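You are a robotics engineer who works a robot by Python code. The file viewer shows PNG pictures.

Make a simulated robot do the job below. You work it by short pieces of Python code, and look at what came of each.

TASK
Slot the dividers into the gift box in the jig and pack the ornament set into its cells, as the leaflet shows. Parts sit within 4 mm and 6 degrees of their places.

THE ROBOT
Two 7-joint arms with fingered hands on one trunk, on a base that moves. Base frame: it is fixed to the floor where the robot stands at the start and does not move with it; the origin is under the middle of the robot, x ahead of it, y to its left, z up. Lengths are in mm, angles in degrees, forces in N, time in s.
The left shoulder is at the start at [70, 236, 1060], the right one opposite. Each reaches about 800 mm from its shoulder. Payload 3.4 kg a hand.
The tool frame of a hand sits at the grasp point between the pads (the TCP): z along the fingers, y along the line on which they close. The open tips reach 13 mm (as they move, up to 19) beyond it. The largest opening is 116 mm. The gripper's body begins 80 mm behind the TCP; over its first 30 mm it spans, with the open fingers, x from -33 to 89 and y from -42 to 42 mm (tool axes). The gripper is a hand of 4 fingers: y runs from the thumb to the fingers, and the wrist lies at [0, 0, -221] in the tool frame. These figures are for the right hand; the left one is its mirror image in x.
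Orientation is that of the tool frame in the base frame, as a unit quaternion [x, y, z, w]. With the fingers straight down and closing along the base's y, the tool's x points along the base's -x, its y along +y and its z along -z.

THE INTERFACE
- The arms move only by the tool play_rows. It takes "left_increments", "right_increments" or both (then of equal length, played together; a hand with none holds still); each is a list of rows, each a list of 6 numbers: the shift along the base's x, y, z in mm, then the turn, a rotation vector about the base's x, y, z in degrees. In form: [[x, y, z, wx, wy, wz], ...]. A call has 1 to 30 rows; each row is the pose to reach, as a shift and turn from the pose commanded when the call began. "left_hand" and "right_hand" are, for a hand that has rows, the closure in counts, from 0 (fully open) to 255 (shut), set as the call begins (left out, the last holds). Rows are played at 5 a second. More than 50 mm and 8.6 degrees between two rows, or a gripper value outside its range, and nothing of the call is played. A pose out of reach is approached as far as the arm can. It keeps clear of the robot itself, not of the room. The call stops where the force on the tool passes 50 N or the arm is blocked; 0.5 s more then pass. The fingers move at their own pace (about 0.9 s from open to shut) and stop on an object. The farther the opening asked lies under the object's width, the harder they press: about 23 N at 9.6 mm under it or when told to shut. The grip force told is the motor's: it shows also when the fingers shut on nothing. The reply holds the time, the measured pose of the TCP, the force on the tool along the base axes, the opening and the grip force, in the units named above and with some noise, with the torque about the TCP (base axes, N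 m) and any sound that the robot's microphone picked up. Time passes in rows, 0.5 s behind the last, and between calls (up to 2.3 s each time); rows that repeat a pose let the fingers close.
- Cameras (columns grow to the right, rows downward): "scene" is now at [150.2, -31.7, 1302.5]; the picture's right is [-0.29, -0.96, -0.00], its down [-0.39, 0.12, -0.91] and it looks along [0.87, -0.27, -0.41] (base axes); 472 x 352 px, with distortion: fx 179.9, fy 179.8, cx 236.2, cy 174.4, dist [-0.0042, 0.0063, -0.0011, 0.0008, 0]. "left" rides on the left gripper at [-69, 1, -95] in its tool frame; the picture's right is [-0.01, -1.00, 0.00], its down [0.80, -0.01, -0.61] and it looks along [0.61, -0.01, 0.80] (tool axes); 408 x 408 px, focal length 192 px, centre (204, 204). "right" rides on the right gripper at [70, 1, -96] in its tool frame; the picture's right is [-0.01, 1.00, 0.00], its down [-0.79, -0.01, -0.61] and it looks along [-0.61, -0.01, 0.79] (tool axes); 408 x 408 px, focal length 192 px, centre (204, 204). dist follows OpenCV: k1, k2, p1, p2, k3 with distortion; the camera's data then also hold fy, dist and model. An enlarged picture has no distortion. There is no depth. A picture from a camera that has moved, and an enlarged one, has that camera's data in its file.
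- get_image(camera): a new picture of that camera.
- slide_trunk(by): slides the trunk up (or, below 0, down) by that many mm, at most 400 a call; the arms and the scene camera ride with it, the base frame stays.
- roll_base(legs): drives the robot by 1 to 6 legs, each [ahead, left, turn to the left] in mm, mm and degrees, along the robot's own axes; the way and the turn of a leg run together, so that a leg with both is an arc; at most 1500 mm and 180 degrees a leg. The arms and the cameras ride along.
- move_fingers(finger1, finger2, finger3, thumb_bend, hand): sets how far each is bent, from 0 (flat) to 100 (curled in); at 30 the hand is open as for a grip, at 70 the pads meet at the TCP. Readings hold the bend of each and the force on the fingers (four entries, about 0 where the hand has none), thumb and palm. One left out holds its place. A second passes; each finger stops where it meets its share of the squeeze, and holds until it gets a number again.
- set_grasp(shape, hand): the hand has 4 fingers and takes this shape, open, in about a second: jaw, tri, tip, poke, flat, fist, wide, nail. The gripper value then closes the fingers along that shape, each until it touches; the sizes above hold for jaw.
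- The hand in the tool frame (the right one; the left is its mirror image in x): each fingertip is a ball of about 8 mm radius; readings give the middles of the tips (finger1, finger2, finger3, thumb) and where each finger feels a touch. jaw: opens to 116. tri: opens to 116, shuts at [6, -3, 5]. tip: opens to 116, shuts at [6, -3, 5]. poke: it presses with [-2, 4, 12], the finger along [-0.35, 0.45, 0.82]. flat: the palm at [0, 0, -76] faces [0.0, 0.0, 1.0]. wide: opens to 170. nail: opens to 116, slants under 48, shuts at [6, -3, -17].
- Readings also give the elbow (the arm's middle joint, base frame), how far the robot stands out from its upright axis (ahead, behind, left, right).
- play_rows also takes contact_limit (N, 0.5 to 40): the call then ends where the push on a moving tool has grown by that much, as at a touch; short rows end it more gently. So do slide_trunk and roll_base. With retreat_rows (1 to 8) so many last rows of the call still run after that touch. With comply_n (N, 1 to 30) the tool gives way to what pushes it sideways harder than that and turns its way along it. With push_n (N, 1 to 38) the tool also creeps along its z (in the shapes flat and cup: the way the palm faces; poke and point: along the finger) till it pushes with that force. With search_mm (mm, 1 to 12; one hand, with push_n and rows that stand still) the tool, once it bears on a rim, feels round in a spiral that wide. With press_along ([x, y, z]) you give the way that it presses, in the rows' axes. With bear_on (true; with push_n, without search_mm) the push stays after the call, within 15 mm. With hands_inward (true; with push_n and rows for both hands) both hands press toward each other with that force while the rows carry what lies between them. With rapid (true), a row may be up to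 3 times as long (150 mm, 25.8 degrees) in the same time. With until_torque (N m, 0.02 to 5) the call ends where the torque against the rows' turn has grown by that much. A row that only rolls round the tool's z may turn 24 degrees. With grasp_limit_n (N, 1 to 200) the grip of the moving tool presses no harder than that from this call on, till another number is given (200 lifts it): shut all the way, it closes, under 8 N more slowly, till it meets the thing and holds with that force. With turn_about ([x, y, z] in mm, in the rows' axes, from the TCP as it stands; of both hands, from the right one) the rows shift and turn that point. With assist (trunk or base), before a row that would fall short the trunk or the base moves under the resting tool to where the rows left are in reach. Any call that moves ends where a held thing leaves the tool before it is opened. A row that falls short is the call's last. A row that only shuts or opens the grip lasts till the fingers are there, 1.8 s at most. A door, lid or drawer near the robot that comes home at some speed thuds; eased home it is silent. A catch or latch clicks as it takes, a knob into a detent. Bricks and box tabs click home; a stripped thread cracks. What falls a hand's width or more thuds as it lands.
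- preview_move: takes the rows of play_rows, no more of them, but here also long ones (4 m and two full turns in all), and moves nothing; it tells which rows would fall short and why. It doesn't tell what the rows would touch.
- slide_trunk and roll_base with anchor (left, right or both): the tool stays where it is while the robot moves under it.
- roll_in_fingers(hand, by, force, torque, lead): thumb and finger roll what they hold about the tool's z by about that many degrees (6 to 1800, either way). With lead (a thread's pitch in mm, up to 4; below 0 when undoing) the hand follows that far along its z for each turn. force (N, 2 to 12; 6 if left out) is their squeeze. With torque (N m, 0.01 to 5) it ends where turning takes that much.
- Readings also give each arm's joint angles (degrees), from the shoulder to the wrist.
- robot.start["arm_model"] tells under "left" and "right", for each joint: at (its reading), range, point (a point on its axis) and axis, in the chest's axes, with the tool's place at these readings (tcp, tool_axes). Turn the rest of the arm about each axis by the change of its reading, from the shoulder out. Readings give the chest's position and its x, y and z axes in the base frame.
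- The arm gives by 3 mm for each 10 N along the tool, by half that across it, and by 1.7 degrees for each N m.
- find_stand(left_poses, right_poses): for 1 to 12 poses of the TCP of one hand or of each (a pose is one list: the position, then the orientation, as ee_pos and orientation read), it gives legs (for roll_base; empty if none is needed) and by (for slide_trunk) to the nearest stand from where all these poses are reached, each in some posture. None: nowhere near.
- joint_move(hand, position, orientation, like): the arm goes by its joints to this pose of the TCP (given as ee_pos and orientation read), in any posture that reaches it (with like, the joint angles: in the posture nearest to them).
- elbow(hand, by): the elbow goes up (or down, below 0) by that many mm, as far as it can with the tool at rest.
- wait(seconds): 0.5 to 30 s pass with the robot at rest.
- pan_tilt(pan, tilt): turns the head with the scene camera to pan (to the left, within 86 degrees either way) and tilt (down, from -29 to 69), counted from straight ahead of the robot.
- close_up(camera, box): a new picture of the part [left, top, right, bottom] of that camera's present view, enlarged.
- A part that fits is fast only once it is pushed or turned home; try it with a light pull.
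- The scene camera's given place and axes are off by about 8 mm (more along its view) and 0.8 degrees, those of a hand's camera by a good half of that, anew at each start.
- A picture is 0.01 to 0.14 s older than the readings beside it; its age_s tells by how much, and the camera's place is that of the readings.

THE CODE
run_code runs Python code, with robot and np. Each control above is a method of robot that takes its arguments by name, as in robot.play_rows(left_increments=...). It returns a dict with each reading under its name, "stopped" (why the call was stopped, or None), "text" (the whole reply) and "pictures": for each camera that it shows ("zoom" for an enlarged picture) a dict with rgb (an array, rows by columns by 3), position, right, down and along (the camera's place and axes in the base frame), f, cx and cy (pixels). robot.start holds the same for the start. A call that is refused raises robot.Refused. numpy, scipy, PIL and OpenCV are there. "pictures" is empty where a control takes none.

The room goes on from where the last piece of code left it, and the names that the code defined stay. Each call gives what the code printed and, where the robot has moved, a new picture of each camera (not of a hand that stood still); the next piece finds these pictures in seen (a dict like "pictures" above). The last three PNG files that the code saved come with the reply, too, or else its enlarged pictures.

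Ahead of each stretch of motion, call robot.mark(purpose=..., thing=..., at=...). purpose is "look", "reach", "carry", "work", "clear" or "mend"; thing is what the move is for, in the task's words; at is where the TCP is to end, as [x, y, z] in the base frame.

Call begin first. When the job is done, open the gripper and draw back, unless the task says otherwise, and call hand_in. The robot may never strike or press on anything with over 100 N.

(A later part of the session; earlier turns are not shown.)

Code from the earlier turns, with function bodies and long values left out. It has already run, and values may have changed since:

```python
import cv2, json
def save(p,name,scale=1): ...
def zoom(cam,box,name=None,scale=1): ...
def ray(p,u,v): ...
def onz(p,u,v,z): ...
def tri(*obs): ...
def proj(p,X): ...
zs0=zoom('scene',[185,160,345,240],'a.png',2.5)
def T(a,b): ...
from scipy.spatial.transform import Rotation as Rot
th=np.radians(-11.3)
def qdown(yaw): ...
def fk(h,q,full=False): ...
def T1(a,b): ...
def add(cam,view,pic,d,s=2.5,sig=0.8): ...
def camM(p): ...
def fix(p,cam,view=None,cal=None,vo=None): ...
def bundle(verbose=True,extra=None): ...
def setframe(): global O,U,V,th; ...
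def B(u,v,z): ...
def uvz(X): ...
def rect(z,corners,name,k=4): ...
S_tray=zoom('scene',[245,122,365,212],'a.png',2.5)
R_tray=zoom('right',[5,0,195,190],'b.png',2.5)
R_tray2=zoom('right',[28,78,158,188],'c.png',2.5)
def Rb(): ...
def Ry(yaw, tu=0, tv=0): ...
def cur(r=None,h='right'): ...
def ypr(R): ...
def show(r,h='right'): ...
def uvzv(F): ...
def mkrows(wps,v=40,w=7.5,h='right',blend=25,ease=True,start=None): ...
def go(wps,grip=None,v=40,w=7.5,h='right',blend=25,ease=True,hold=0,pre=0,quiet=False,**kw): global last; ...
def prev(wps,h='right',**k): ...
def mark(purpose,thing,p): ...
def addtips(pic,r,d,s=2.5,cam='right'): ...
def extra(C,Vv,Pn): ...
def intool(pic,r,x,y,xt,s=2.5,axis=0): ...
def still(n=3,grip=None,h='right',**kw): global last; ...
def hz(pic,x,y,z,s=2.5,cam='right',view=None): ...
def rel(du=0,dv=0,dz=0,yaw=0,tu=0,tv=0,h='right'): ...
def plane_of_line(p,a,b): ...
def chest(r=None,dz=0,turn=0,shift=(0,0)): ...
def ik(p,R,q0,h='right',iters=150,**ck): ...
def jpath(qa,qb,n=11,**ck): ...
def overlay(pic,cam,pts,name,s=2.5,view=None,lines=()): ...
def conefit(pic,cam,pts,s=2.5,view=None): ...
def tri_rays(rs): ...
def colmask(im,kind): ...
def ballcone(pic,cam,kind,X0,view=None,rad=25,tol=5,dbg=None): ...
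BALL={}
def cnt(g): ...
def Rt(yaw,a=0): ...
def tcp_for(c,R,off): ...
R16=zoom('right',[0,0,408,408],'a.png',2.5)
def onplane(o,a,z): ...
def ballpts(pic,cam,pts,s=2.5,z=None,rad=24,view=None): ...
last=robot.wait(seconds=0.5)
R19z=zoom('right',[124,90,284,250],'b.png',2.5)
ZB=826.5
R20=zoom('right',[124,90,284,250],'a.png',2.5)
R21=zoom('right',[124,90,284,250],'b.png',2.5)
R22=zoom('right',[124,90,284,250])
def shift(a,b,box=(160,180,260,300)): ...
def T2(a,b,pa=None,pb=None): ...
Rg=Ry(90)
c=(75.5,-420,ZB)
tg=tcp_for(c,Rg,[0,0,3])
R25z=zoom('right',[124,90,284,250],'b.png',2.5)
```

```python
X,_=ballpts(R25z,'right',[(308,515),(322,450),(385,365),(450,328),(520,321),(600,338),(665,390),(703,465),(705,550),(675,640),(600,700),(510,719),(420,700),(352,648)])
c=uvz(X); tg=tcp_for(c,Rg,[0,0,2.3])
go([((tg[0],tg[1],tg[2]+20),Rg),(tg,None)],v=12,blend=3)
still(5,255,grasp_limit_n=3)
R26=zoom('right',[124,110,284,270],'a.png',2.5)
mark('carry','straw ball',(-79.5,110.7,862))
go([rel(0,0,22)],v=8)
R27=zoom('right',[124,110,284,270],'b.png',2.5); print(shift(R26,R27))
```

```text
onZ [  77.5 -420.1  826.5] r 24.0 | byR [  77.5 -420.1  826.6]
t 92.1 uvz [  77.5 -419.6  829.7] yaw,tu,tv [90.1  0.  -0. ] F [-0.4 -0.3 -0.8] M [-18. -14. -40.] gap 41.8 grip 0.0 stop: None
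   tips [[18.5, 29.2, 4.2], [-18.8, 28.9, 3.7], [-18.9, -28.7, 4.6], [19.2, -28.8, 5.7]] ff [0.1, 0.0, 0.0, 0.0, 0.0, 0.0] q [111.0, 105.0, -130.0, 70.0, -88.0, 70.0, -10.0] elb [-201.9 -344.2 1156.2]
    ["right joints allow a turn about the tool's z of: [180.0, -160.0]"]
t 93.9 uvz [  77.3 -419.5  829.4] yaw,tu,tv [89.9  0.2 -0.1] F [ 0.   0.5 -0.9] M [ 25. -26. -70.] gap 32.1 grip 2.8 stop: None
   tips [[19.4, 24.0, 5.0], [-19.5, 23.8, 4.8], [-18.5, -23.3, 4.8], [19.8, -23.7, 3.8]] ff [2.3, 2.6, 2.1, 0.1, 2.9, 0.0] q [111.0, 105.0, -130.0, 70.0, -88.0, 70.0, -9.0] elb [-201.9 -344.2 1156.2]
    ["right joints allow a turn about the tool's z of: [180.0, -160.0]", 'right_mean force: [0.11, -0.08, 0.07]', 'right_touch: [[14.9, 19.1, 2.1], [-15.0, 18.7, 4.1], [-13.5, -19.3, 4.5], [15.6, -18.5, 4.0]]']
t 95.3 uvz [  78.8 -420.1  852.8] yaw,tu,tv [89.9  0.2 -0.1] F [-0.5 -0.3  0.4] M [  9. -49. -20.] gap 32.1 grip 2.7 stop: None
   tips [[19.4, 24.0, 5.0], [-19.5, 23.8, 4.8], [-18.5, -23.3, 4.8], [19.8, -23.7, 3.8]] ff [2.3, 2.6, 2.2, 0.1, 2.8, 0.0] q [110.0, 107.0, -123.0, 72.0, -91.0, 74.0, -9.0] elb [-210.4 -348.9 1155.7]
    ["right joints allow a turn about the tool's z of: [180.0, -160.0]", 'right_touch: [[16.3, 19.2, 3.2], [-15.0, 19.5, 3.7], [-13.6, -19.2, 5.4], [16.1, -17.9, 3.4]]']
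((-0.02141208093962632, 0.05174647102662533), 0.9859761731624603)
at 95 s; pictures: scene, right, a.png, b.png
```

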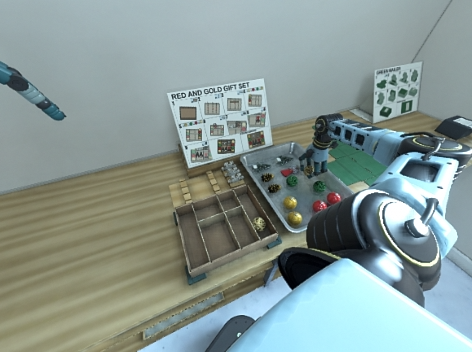

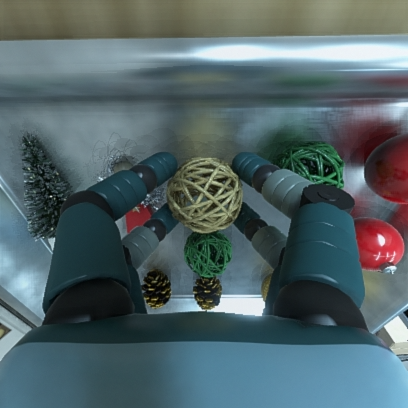

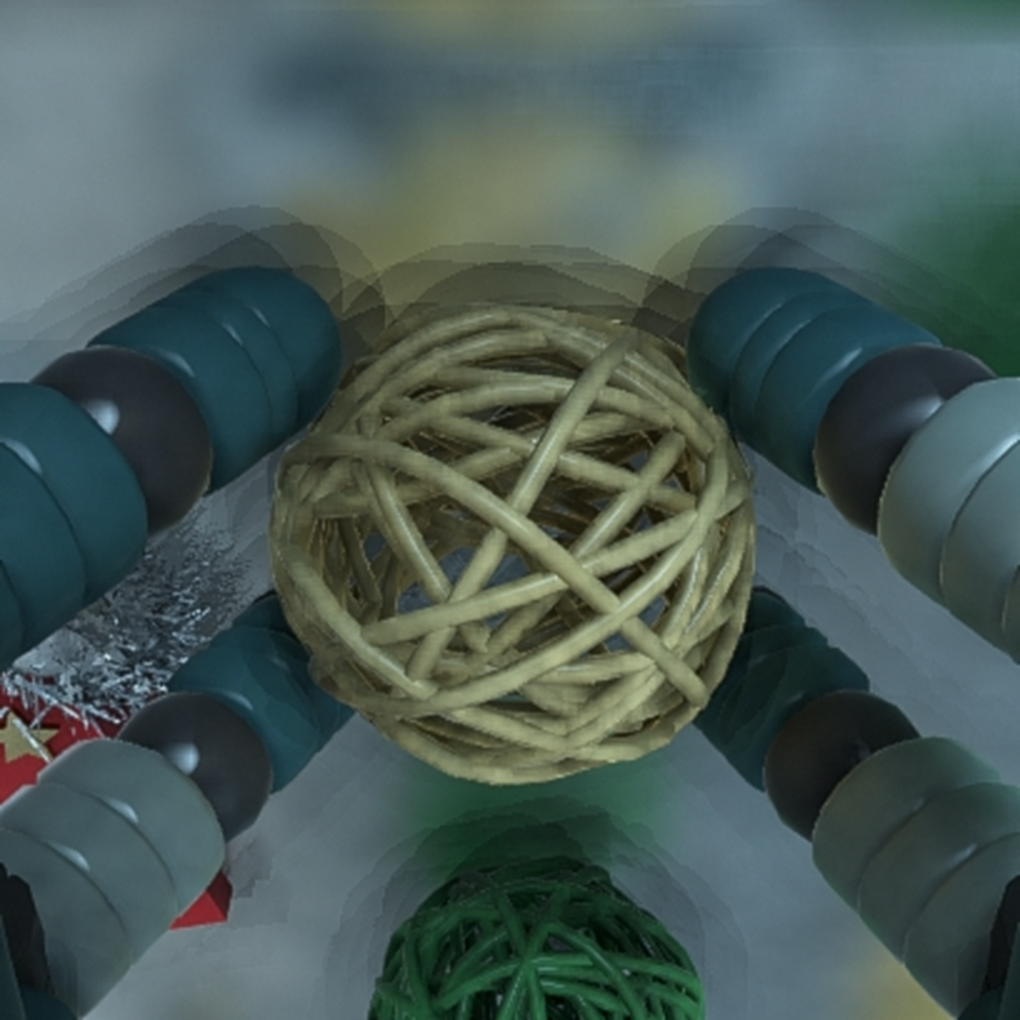

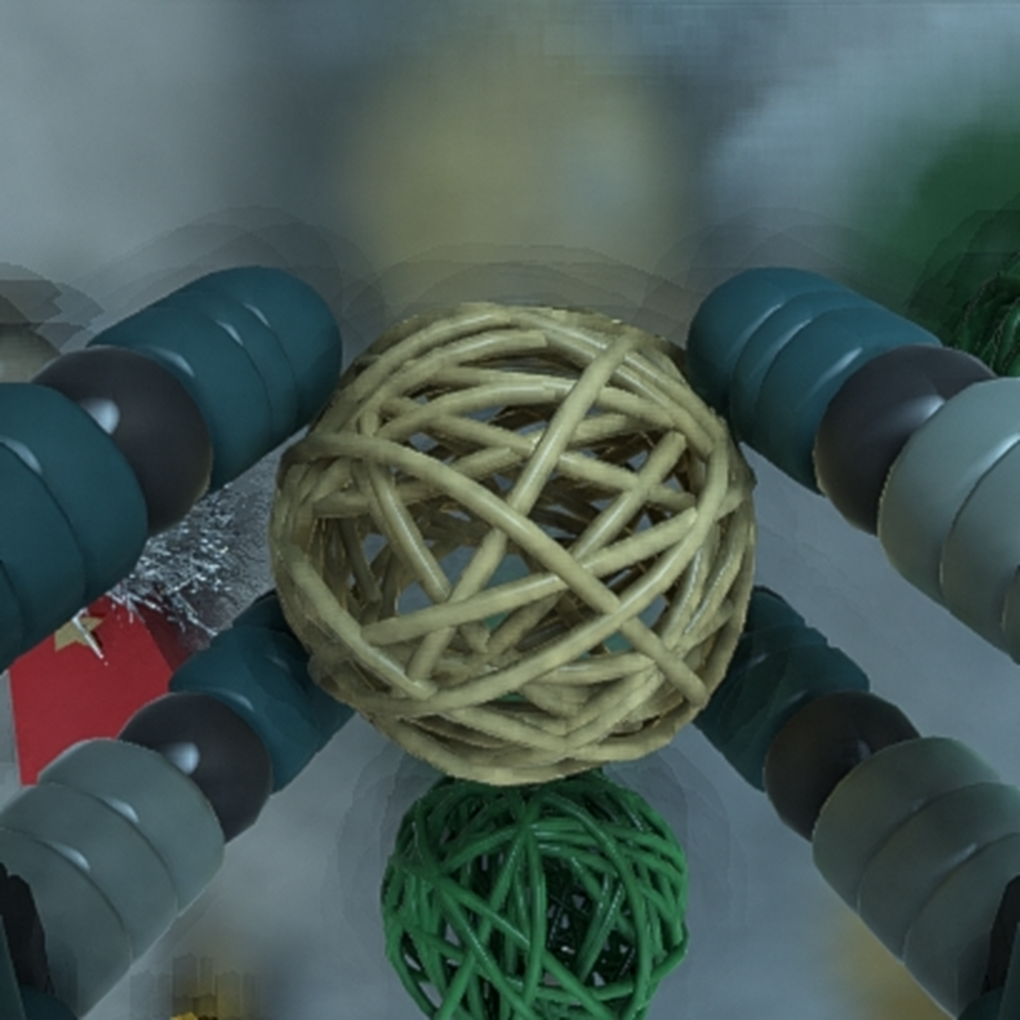

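```python
p=uvz(cur()[0])
go([((p[0]-4,p[1]+6,900),None),((-72,98,900),Ry(90)),((-79.5,110.7,888),None),((-79.5,110.7,871),None)],v=40,blend=12)
R28=zoom('right',[124,110,284,270]); print(shift(R27,R28))
R28f=zoom('right',[0,0,408,408],'a.png',2.5); last28=last
S28=zoom('scene',[165,215,245,295],'b.png',2.5)
```

```text
t 99.2 uvz [-80.3 110.8 870.1] yaw,tu,tv [89.9 -0.2 -0.1] F [-0.3  0.4 -0.1] M [-10.  -2. -10.] gap 31.9 grip 2.8 stop: None
   tips [[19.4, 24.0, 5.0], [-19.5, 23.8, 4.8], [-18.5, -23.3, 4.8], [18.5, -22.9, 4.3]] ff [2.2, 2.3, 2.1, 0.1, 2.6, 0.1] q [97.0, 47.0, -117.0, 132.0, -102.0, 71.0, 110.0] elb [ -18.8 -161.5 1199.1]
    ["right joints allow a turn about the tool's z of: [60.0, -280.0]", 'right_touch: [[15.4, 18.9, 2.7], [-15.0, 19.0, 3.6], [-15.2, -19.8, 5.5], [17.4, -18.1, 3.9]]']
((-1.0234946264005558, 0.19294343521486468), 0.77278014087677)
at 99 s; pictures: scene, right, a.png, b.png
```

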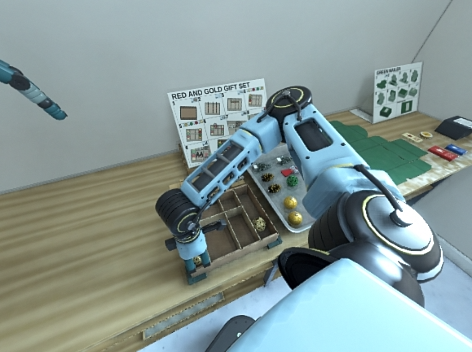

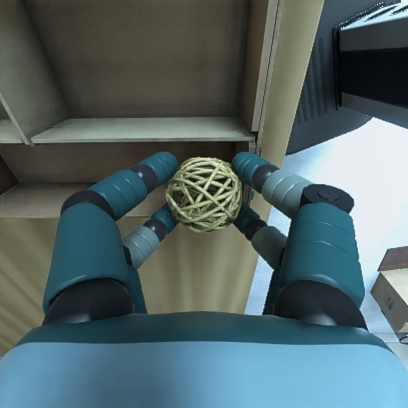

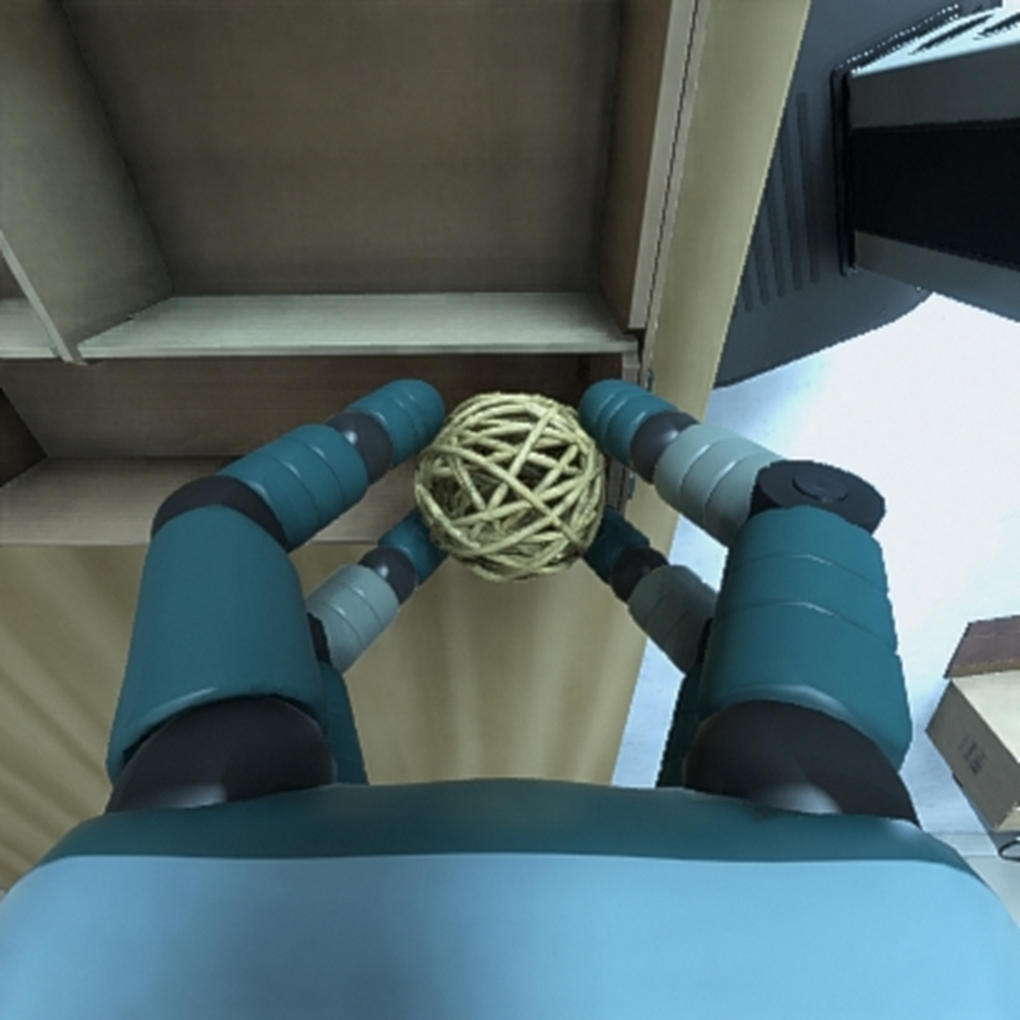

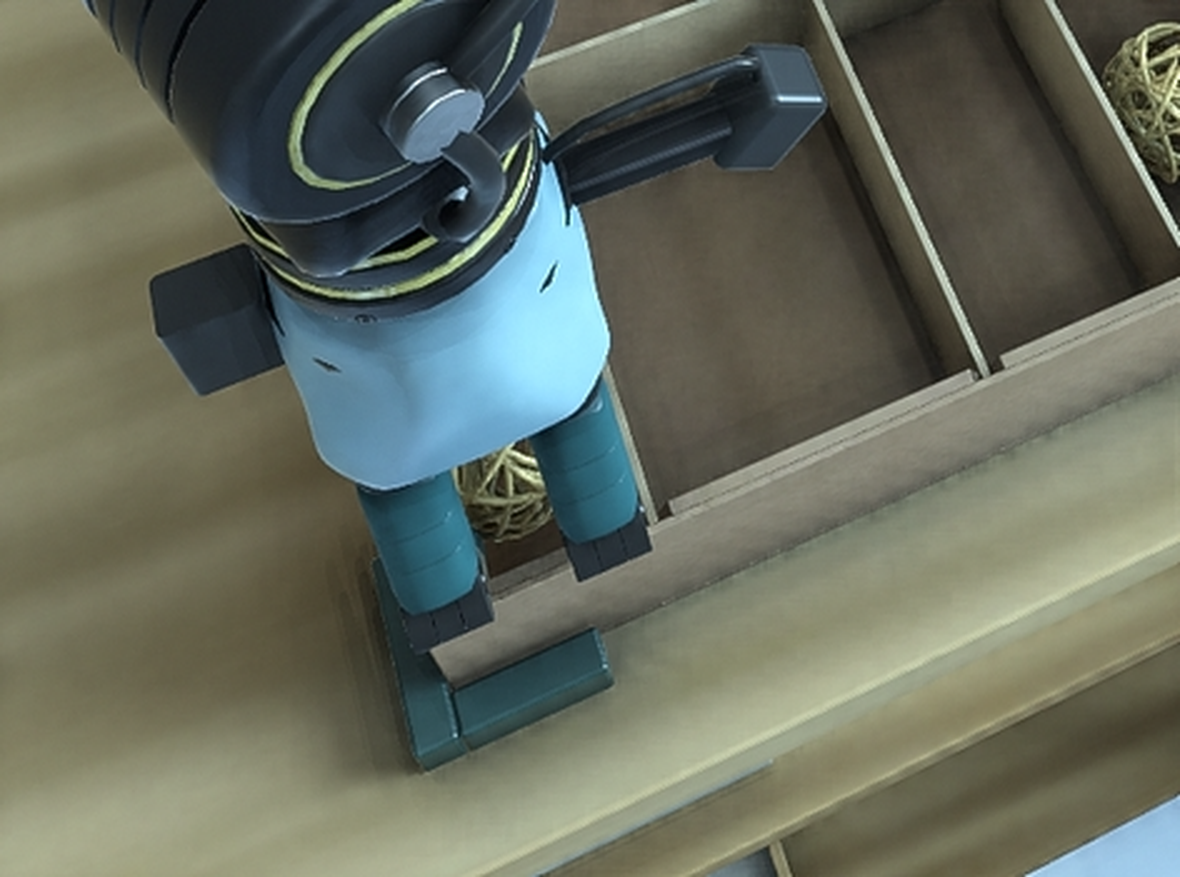

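```python
setframe(); print(O,np.degrees(th))
def boxlines(du=0,dv=0):
    L=[]
    def seg(a,b): L.append([B(a[0]+du+(b[0]-a[0])*t,a[1]+dv+(b[1]-a[1])*t,a[2]+(b[2]-a[2])*t) for t in (0,1)])
    def chain(a,b,n=8):
        for i in range(n): seg(np.array(a)+(np.array(b)-a)*i/n,np.array(a)+(np.array(b)-a)*(i+1)/n)
    for sg in (1,-1):
        chain((-113.2,sg*141.5,855.2),(113.2,sg*141.5,855.2)); chain((sg*113.2,-141.5,855.2),(sg*113.2,141.5,855.2))
        chain((sg*107.2,-139,854.6),(sg*107.2,139,854.6))
    for v in (80.7,-13.7,-80.6): chain((-110,v,853.8),(110,v,853.8))
    chain((29.3,-83,853.8),(29.3,83,853.8))
    return L
overlay(R28f,'right',{},'a.png',lines=boxlines())
print('div',hz(R28f,100,352,853.8),hz(R28f,620,346,853.8),'liner',hz(R28f,629,328,854.6),hz(R28f,672,3,854.6),'outer',hz(R28f,711,3,855.2),hz(R28f,100,545,855.2),'cross',hz(R28f,5,245,853.8))
def ball_in_tool(pic,r,pts,s=2.5,rad=24):
    o,a,ang=conefit(pic,'right',pts,s); X=o+a*rad/np.sin(ang); p,R=cur(r); return uvz(X),R.inv().apply(X-p)
print(ball_in_tool(R28,last28,[(270,530),(285,450),(350,365),(430,315),(510,304),(620,325),(700,395),(750,480),(750,590),(700,712),(600,770),(520,784),(420,760),(312,670)]))
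show(last28)
```

```text
[ 907.3 -224.6    0. ] -10.838446548908687
div [ 18.5  80.7 853.8] [-108.3   80.2  853.8] liner [-109.7   75.8  854.6] [-109.5   22.6  854.6] outer [-115.9   22.8  855.2] [ 49.7 141.8 855.2] cross [ 26.9  57.4 853.8]
(array([-81.9, 112. , 868.1]), array([-0.9,  0.8,  2. ]))
t 99.2 uvz [-81.2 111.1 870.1] yaw,tu,tv [90.  -0.2 -0.1] F [-0.3  0.4 -0.1] M [-10.  -2. -10.] gap 31.9 grip 2.8 stop: None
   tips [[19.4, 24.0, 5.0], [-19.5, 23.8, 4.8], [-18.5, -23.3, 4.8], [18.5, -22.9, 4.3]] ff [2.2, 2.3, 2.1, 0.1, 2.6, 0.1] q [97.0, 47.0, -117.0, 132.0, -102.0, 71.0, 110.0] elb [ -19.4 -161.2 1199.1]
    ["right joints allow a turn about the tool's z of: [60.0, -280.0]", 'right_touch: [[15.4, 18.9, 2.7], [-15.0, 19.0, 3.6], [-15.2, -19.8, 5.5], [17.4, -18.1, 3.9]]']
at 99 s; pictures: a.png
```

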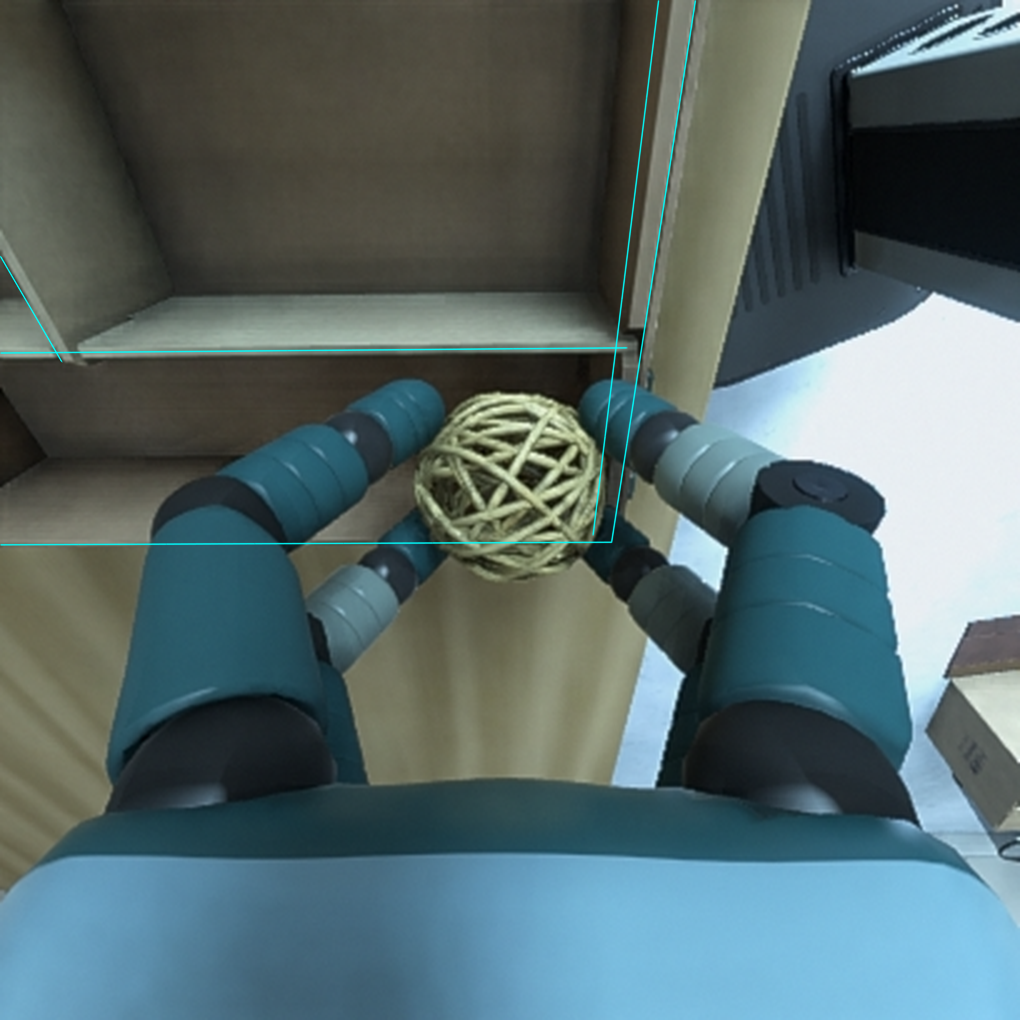

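```python
go([rel(-0.7,-0.8,-2.5)],v=3,ease=False,hold=1,grasp_limit_n=1.5)
R29=zoom('right',[124,90,284,250],'a.png',2.5); last29=last
mark('clear','straw ball',(-81,110,900))
still(2,cnt(42))
R30=zoom('right',[124,90,284,250],'b.png',2.5); last30=last
```

```text
t 100.2 uvz [-81.3 111.2 868.9] yaw,tu,tv [90.  -0.2 -0.1] F [0.5 0.4 0.1] M [  8.  12. -10.] gap 31.9 grip 1.7 stop: None
   tips [[19.4, 24.0, 5.0], [-19.5, 23.8, 4.8], [-18.9, -23.7, 5.0], [18.8, -23.5, 4.6]] ff [1.2, 1.7, 1.3, 0.1, 1.4, 0.0] q [96.0, 47.0, -118.0, 132.0, -102.0, 70.0, 110.0] elb [ -15.6 -162.  1201.1]
    ["right joints allow a turn about the tool's z of: [60.0, -280.0]", 'right_touch: [[15.5, 18.8, 4.3], [-13.5, 19.8, 3.8], [-14.4, -19.0, 5.3], [17.3, -18.0, 3.4]]']
t 101.6 uvz [-81.3 111.2 869.1] yaw,tu,tv [90.  -0.2 -0. ] F [ 0.6 -0.3  1.8] M [16. 23. 20.] gap 42.0 grip 0.0 stop: None
   tips [[18.9, 29.0, 3.8], [-19.2, 29.8, 3.6], [-18.9, -29.2, 4.9], [18.5, -28.8, 5.3]] ff [0.2, 1.4, 0.0, 0.1, 0.1, 0.0] q [96.0, 47.0, -118.0, 132.0, -102.0, 70.0, 110.0] elb [ -16.7 -167.6 1201.8]
    ["right joints allow a turn about the tool's z of: [60.0, -280.0]", 'right_mean force: [0.84, -0.13, 0.49]', 'right_touch: [-, [-18.7, 32.3, 13.3], -, -]']
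at 102 s; pictures: scene, right, a.png, b.png
```

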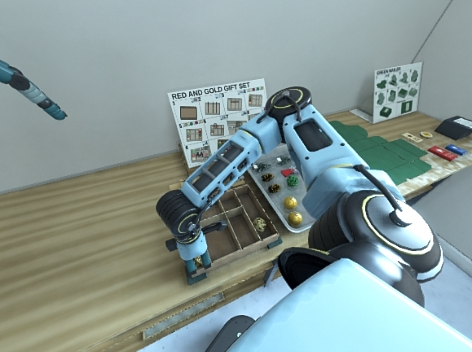

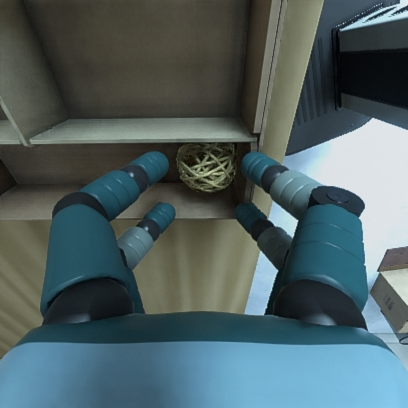

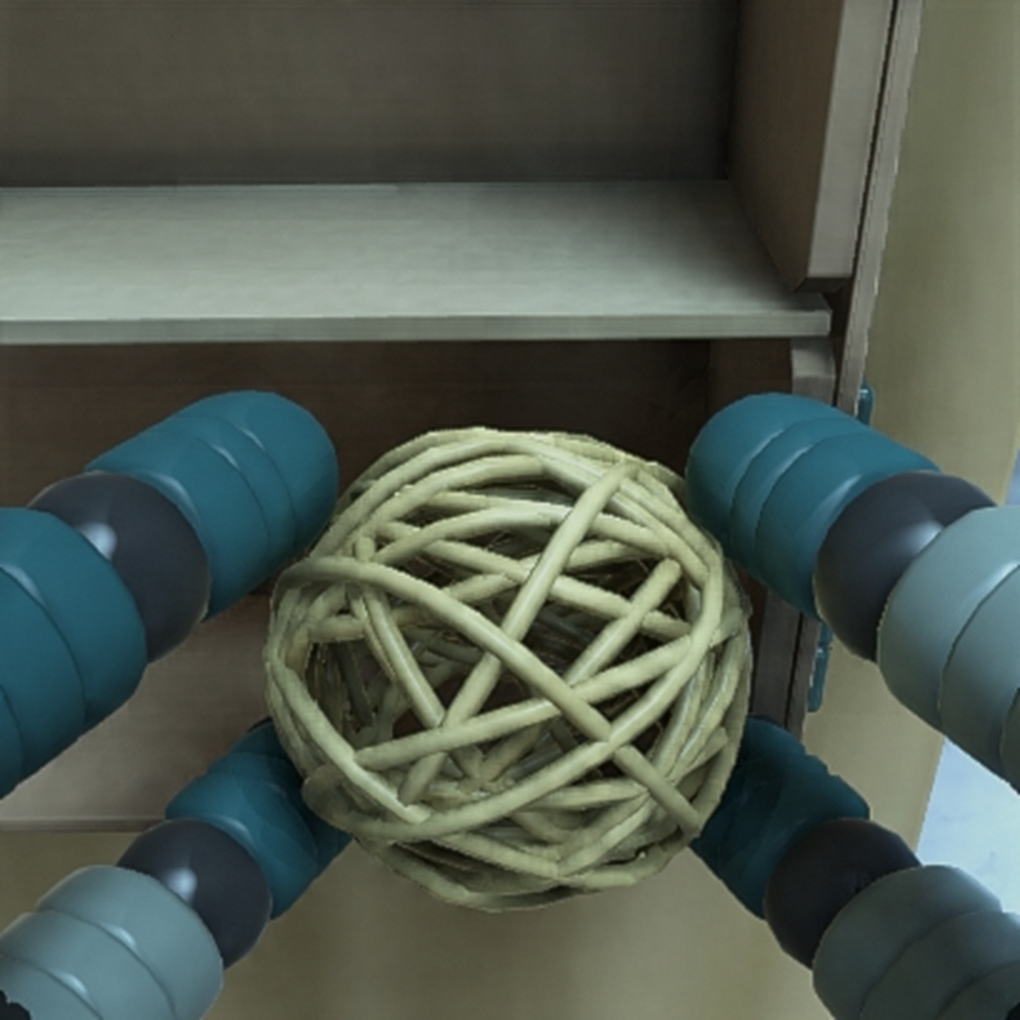

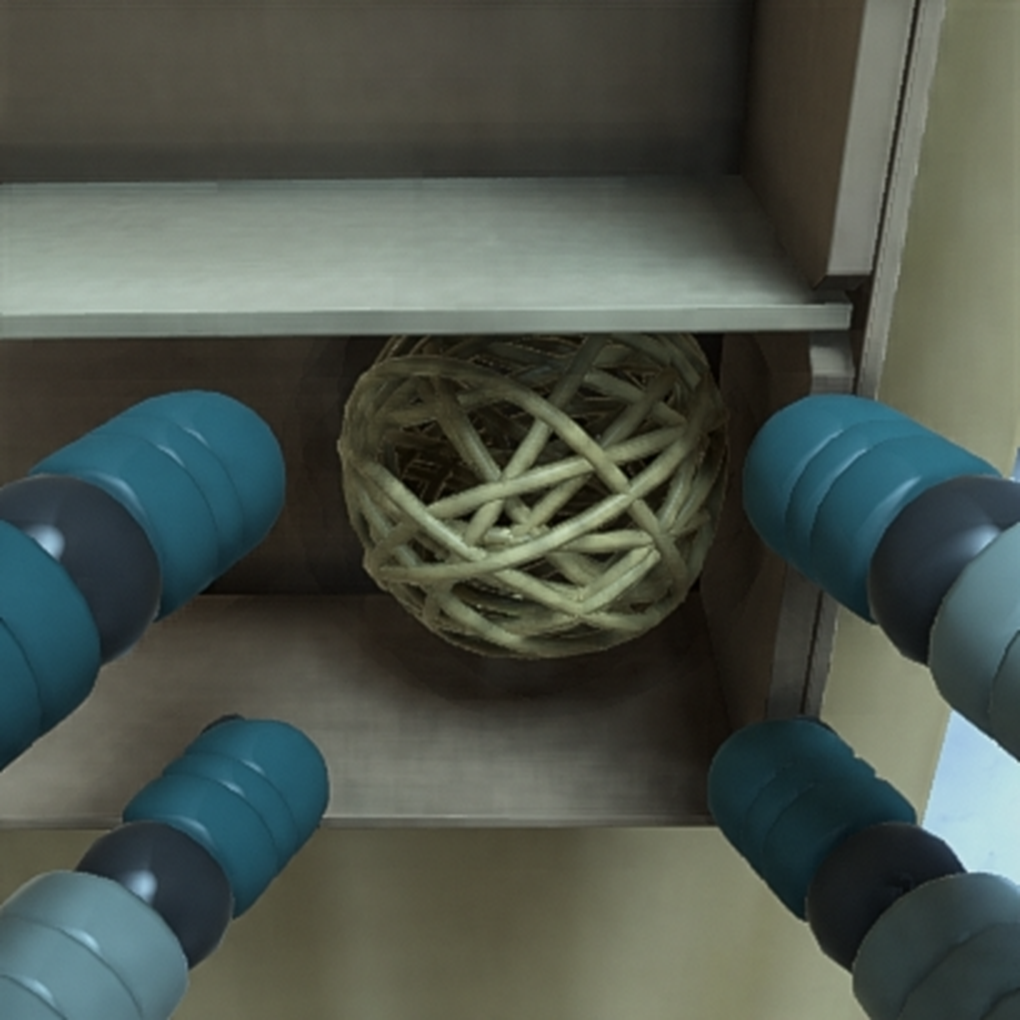

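```python
def onsphere(pic,cam,X,x,y,rad=23,s=2.5,view=None):
    o,d=ray(fix(pic,cam,view),x/s,y/s); b=(X-o)@d; q=np.linalg.norm(np.cross(X-o,d)); t=b-np.sqrt(max(rad*rad-q*q,0)); v=o+t*d-X; return v/np.linalg.norm(v)
o,a,ang=conefit(R29,'right',[(266,655),(280,575),(350,485),(430,435),(500,428),(620,450),(700,530),(748,610),(748,720),(695,838),(590,893),(495,910),(410,880),(305,800)]); Xa=o+a*24/np.sin(ang)
Xb,_=ballpts(R30,'right',[(338,445),(350,395),(392,338),(345,505),(380,580),(440,637),(540,660),(630,635),(700,570),(726,480),(722,400),(690,335)],z=827.5)
print(uvz(Xa))
A_=np.array([onsphere(R29,'right',Xa,*p_) for p_ in [(513,644),(575,694),(608,740),(455,735),(412,810),(560,872)]]); B_=np.array([onsphere(R30,'right',Xb,*p_) for p_ in [(543,424),(592,464),(626,494),(503,487),(475,555),(580,606)]])
Rr,e=Rot.align_vectors(B_,A_); print('turn',uvzv(np.degrees(Rr.as_rotvec())),e)
print('liner',hz(R30,826,275,854.6),hz(R30,812,375,854.6),'div',hz(R30,500,320,853.8),'outer',hz(R30,500,827,855.2),'floor corner',hz(R30,742,176,803.5))
print('before',hz(R29,806,278,854.6))
```

```text
onZ [-83.9 108.8 827.5] r 23.6 | byR [-83.9 110.  824.9]
[-80.8 113.3 864. ]
turn [-0.4 -1.7  0.1] 0.11470431383670716
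liner [-109.5   77.5  854.6] [-109.5   86.7  854.6] div [-80.3  81.6 853.8] outer [-79.5 142.8 855.2] floor corner [-109.8   81.   803.5]
before [-107.4   77.6  854.6]
at 102 s; pictures: none, as the robot has not moved
```

```python
def az(v): v=uvzv(v); return round(float(np.degrees(np.arctan2(v[1],v[0]))),1), round(float(np.degrees(np.arcsin(v[2]))),1)
def cen(pic,cam,kind,X0,view=None,z=826.8):
    o,a,ang=ballcone(pic,cam,kind,X0,view,tol=3); return onplane(o,a,z)
XG1=cen(R_tray,'right','gold',BALL['G1'],'r1'); XG2=cen(R_tray,'right','gold',BALL['G2'],'r1'); print(uvz(XG1),uvz(XG2))
print('G1',[az(onsphere(R_tray,'right',XG1,*p_,rad=24.7,view='r1')) for p_ in [(801,160),(846,160),(826,196)]])
print('G2',[az(onsphere(R_tray,'right',XG2,*p_,rad=24.7,view='r1')) for p_ in [(655,232),(645,285),(638,245)]])
X2=cen(R19z,'right','gold',B(-16,-259,826.8)); print('G2',uvz(X2),[az(onsphere(R19z,'right',X2,*p_,rad=24.7)) for p_ in [(617,960),(710,960),(667,880)]])
z0=zoom('scene',[305,185,350,220],'a.png',2)
for n,X0,pp in [('R1',B(-73.7,-349,826.8),[(838,470),(880,440)]),('R2',B(-65,-425,826.8),[(975,430),(1003,440)])]:
    print(n,proj(fix(zs0,'scene','s0'),X0)*2.5)
save(zs0,'b.png',2.5)
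```

```text
[ -77.5 -234.5  826.8] [ -15.3 -258.6  826.8]
G1 [(-21.2, 28.2), (19.8, 49.5), (-2.5, 1.2)]
G2 [(-113.5, 30.8), (-74.8, 35.0), (-96.4, 16.6)]
G2 [ -15.5 -257.3  826.8] [(-74.3, 31.9), (-109.8, 31.3), (-94.7, 4.6)]
R1 [870.7 464.8]
R2 [975.2 451.3]
at 102 s; pictures: a.png, b.png
```

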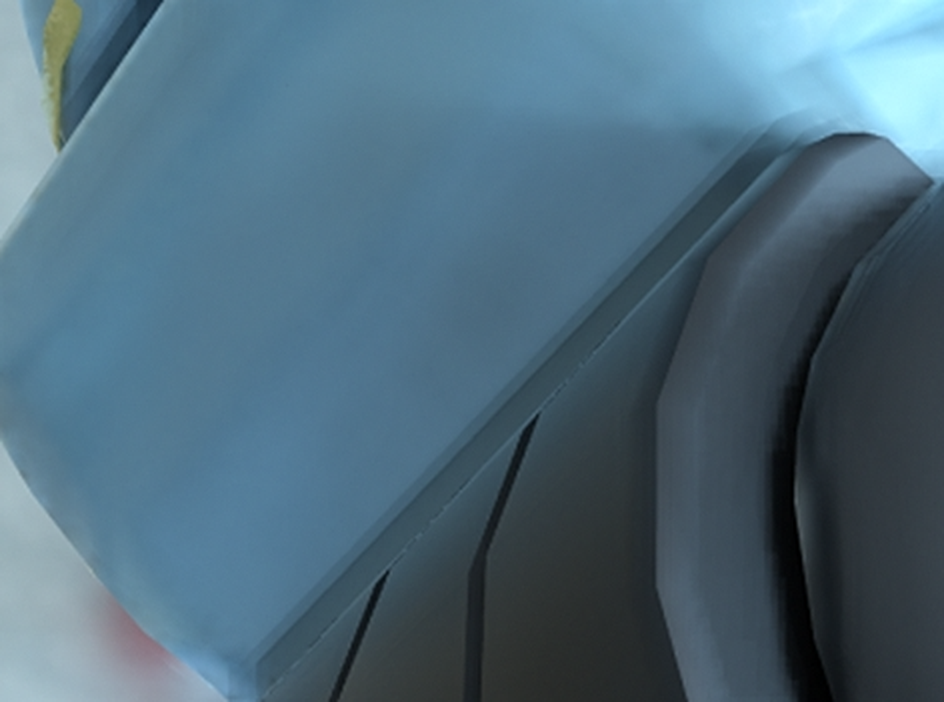

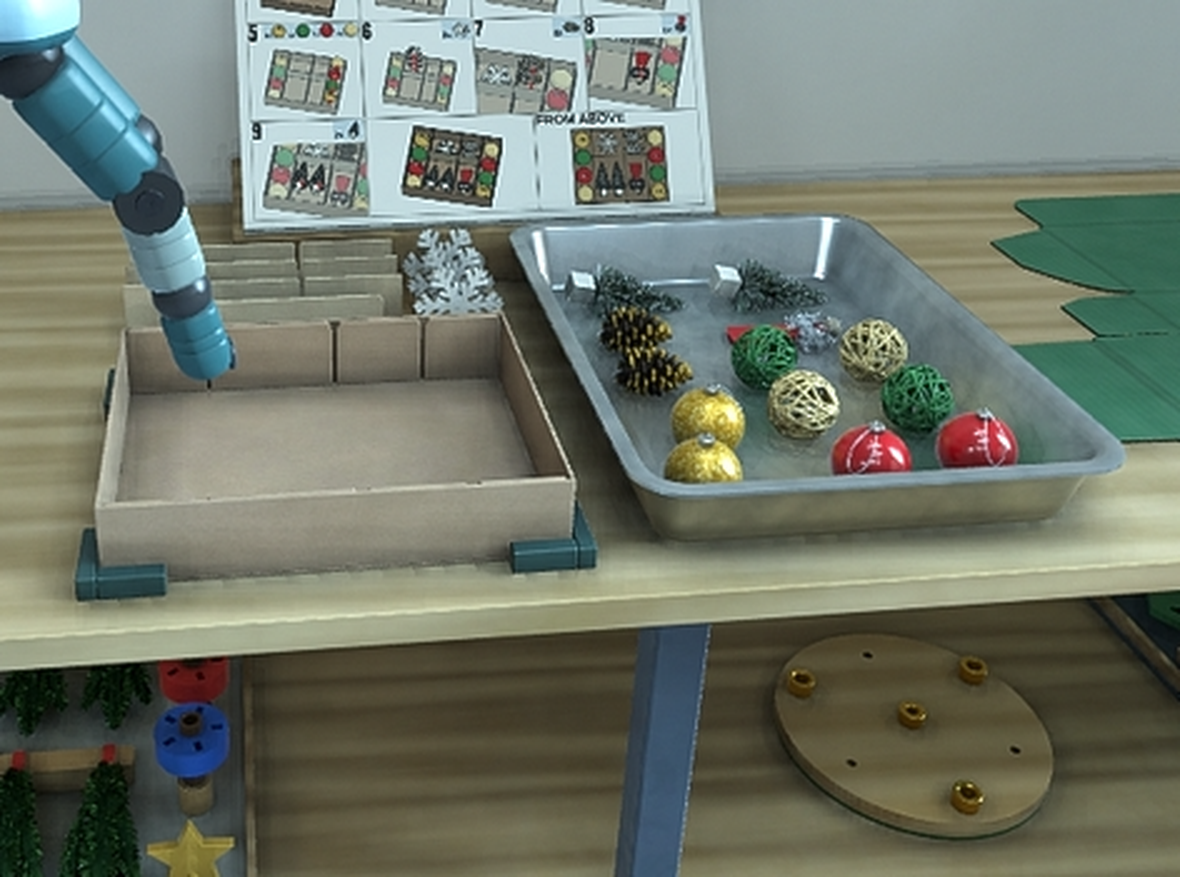

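```python
Rg=Ry(-5); c=(-65.5,-425.5,ZB); tg=tcp_for(c,Rg,[0,0,2.3]); p=uvz(cur()[0])
mark('reach','red bauble',tg)
wp=[((p[0],p[1],892),None),((-15,-20,900),Ry(66)),((-15,-170,900),Ry(40)),((-62,-405,900),Rg),((tg[0],tg[1],888),None),((tg[0],tg[1],870),None)]
prev(wp,v=42,w=8.3,blend=30)
go(wp,v=42,w=8.3,blend=20)
R31=zoom('right',[124,70,284,230],'a.png',2.5)
S31=zoom('scene',[168,195,288,290],'b.png',2.5)
```

```text
every row is in reach
right fingertips at the last pose, as now bent (base frame): [[752.0, -598.0, 865.0], [789.0, -608.0, 864.0], [773.0, -664.0, 864.0], [736.0, -653.0, 864.0]]
t 105.6 uvz [ -66.9 -427.3  868.9] yaw,tu,tv [-4.8 -0.2  0.3] F [-0.7  0.2  0. ] M [ 0.  0. 10.] gap 41.7 grip 0.0 stop: None
   tips [[18.9, 29.0, 3.8], [-18.9, 29.2, 4.8], [-18.9, -29.2, 4.9], [17.9, -28.5, 5.1]] ff [0.0, 0.0, 0.0, 0.0, 0.0, 0.0] q [106.0, 139.0, -109.0, 100.0, -103.0, 84.0, 84.0] elb [-356.5 -335.9 1133.9]
    ["right joints allow a turn about the tool's z of: [90.0, -250.0]"]
at 106 s; pictures: scene, right, a.png, b.png
```

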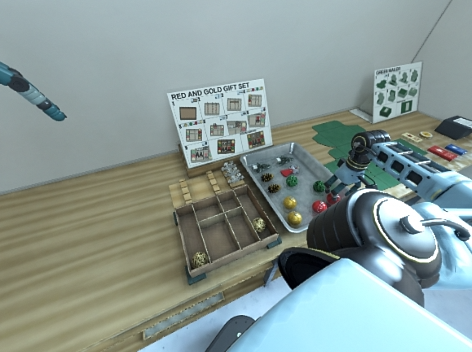

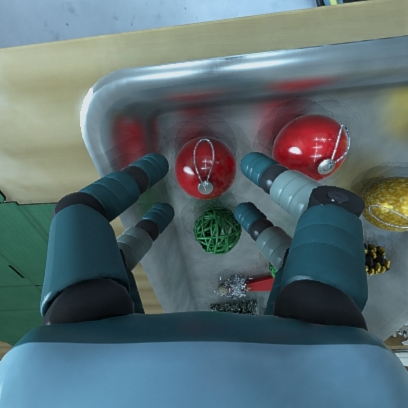

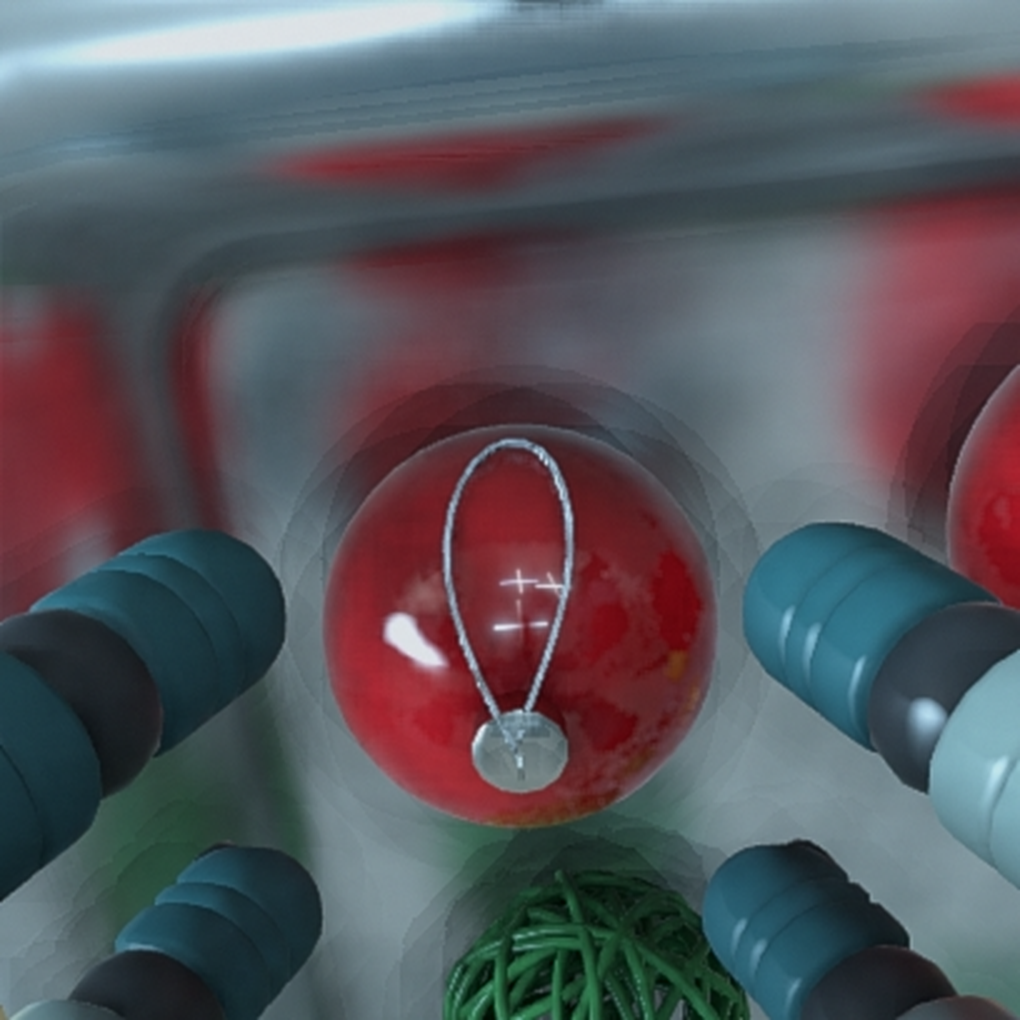

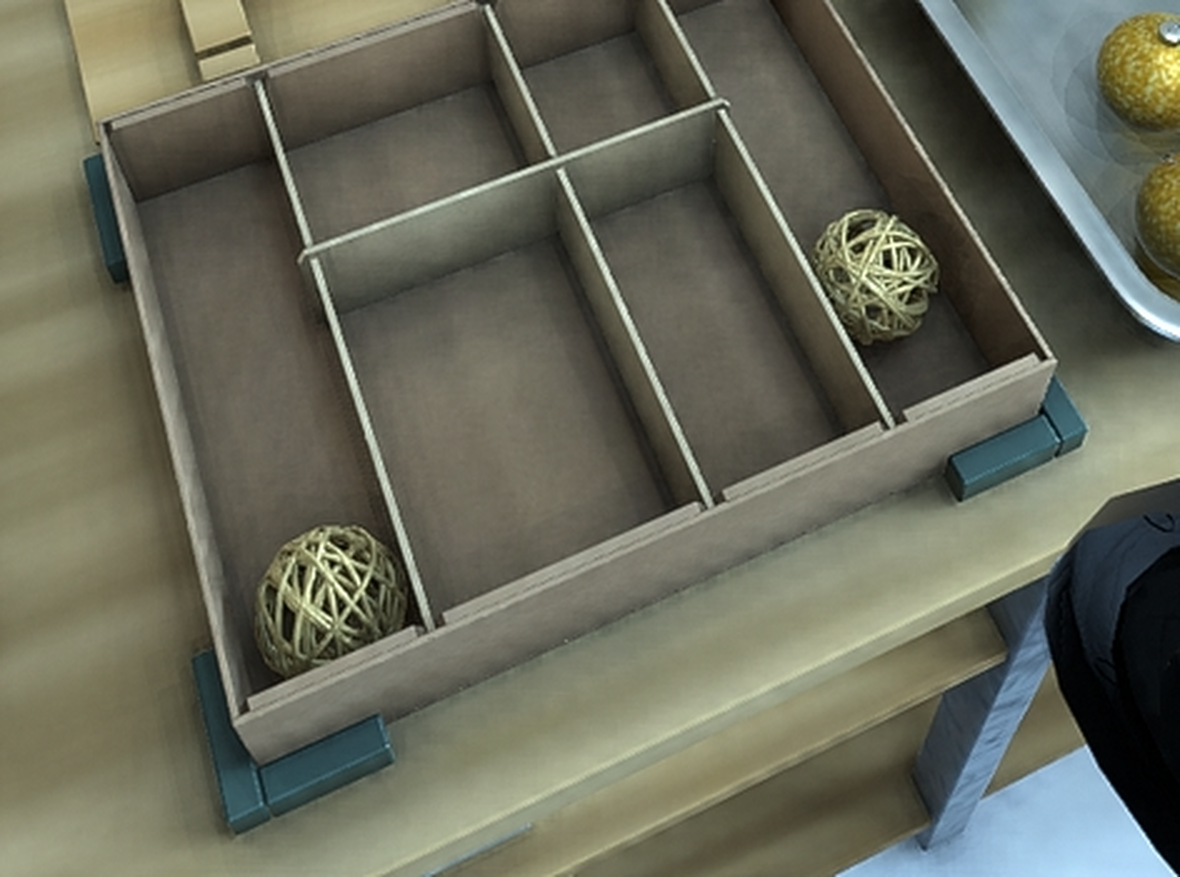

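```python
pts=[(323,625),(340,545),(385,480),(450,437),(520,424),(600,442),(670,495),(708,565),(717,630),(700,705),(650,778),(590,815),(520,827),(440,808),(375,762),(335,695)]
X,cR=ballpts(R31,'right',pts)
cap=hz(R31,520,752,856.5); print('cap',cap)
print([az(onsphere(R31,'right',X,*p_,rad=25.3)) for p_ in [(447,550),(570,530),(515,442)]])
c2=ballcone(R16,'right','red',B(-65,-425,826.8),tol=2); Xt,e=tri_rays([cR[:2],c2[:2]]); print('tri',uvz(Xt),e)
print('tri cap',uvz(tri((fix(R31,'right'),520/2.5,752/2.5),(fix(S_tray,'scene','s1'),1051/2.5,456/2.5))[0]))
print('scene: FL',hz(S31,233,720,855.2,cam='scene'),'FR',hz(S31,1057,362,855.2,cam='scene'),'BL',hz(S31,100,121,855.2,cam='scene'),'div',hz(S31,430,625,853.8,cam='scene'),hz(S31,258,82,853.8,cam='scene'))
ballpts(S31,'scene',[(254,620),(265,575),(295,537),(335,525),(375,537),(402,570),(408,600),(268,662)],z=827.5)
ballpts(S31,'scene',[(815,255),(830,225),(868,209),(910,228),(938,270),(925,320),(895,340),(865,345)],z=827.5)
```

```text
onZ [ -66.8 -426.1  826.5] r 24.6 | byR [ -68.4 -426.   829.7]
cap [ -67.8 -426.   856.5]
[(-161.4, 40.1), (159.6, 37.0), (176.2, 8.3)]
tri [ -66.5 -427.9  826.4] [1.8, 1.8]
tri cap [ -65.2 -426.1  855.1]
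scene: FL [-114.6  142.4  855.2] FR [-115.8 -140.8  855.2] BL [111.1 141.5 855.2] div [-111.8   81.2  853.8] [106.   81.9 853.8]
   onZ [-84.7 108.5 827.5] r 24.3 | byR [-87.3 108.2 834.1]
   onZ [ -50.8 -107.8  827.5] r 23.8 | byR [ -49.  -109.2  823.5]
at 106 s; pictures: none, as the robot has not moved
```

```python
S32=zoom('scene',[185,243,225,283],'a.png',2.5)
L32=zoom('left',[220,110,300,190],'b.png',2.5)
```

```text
at 106 s; pictures: a.png, b.png
```

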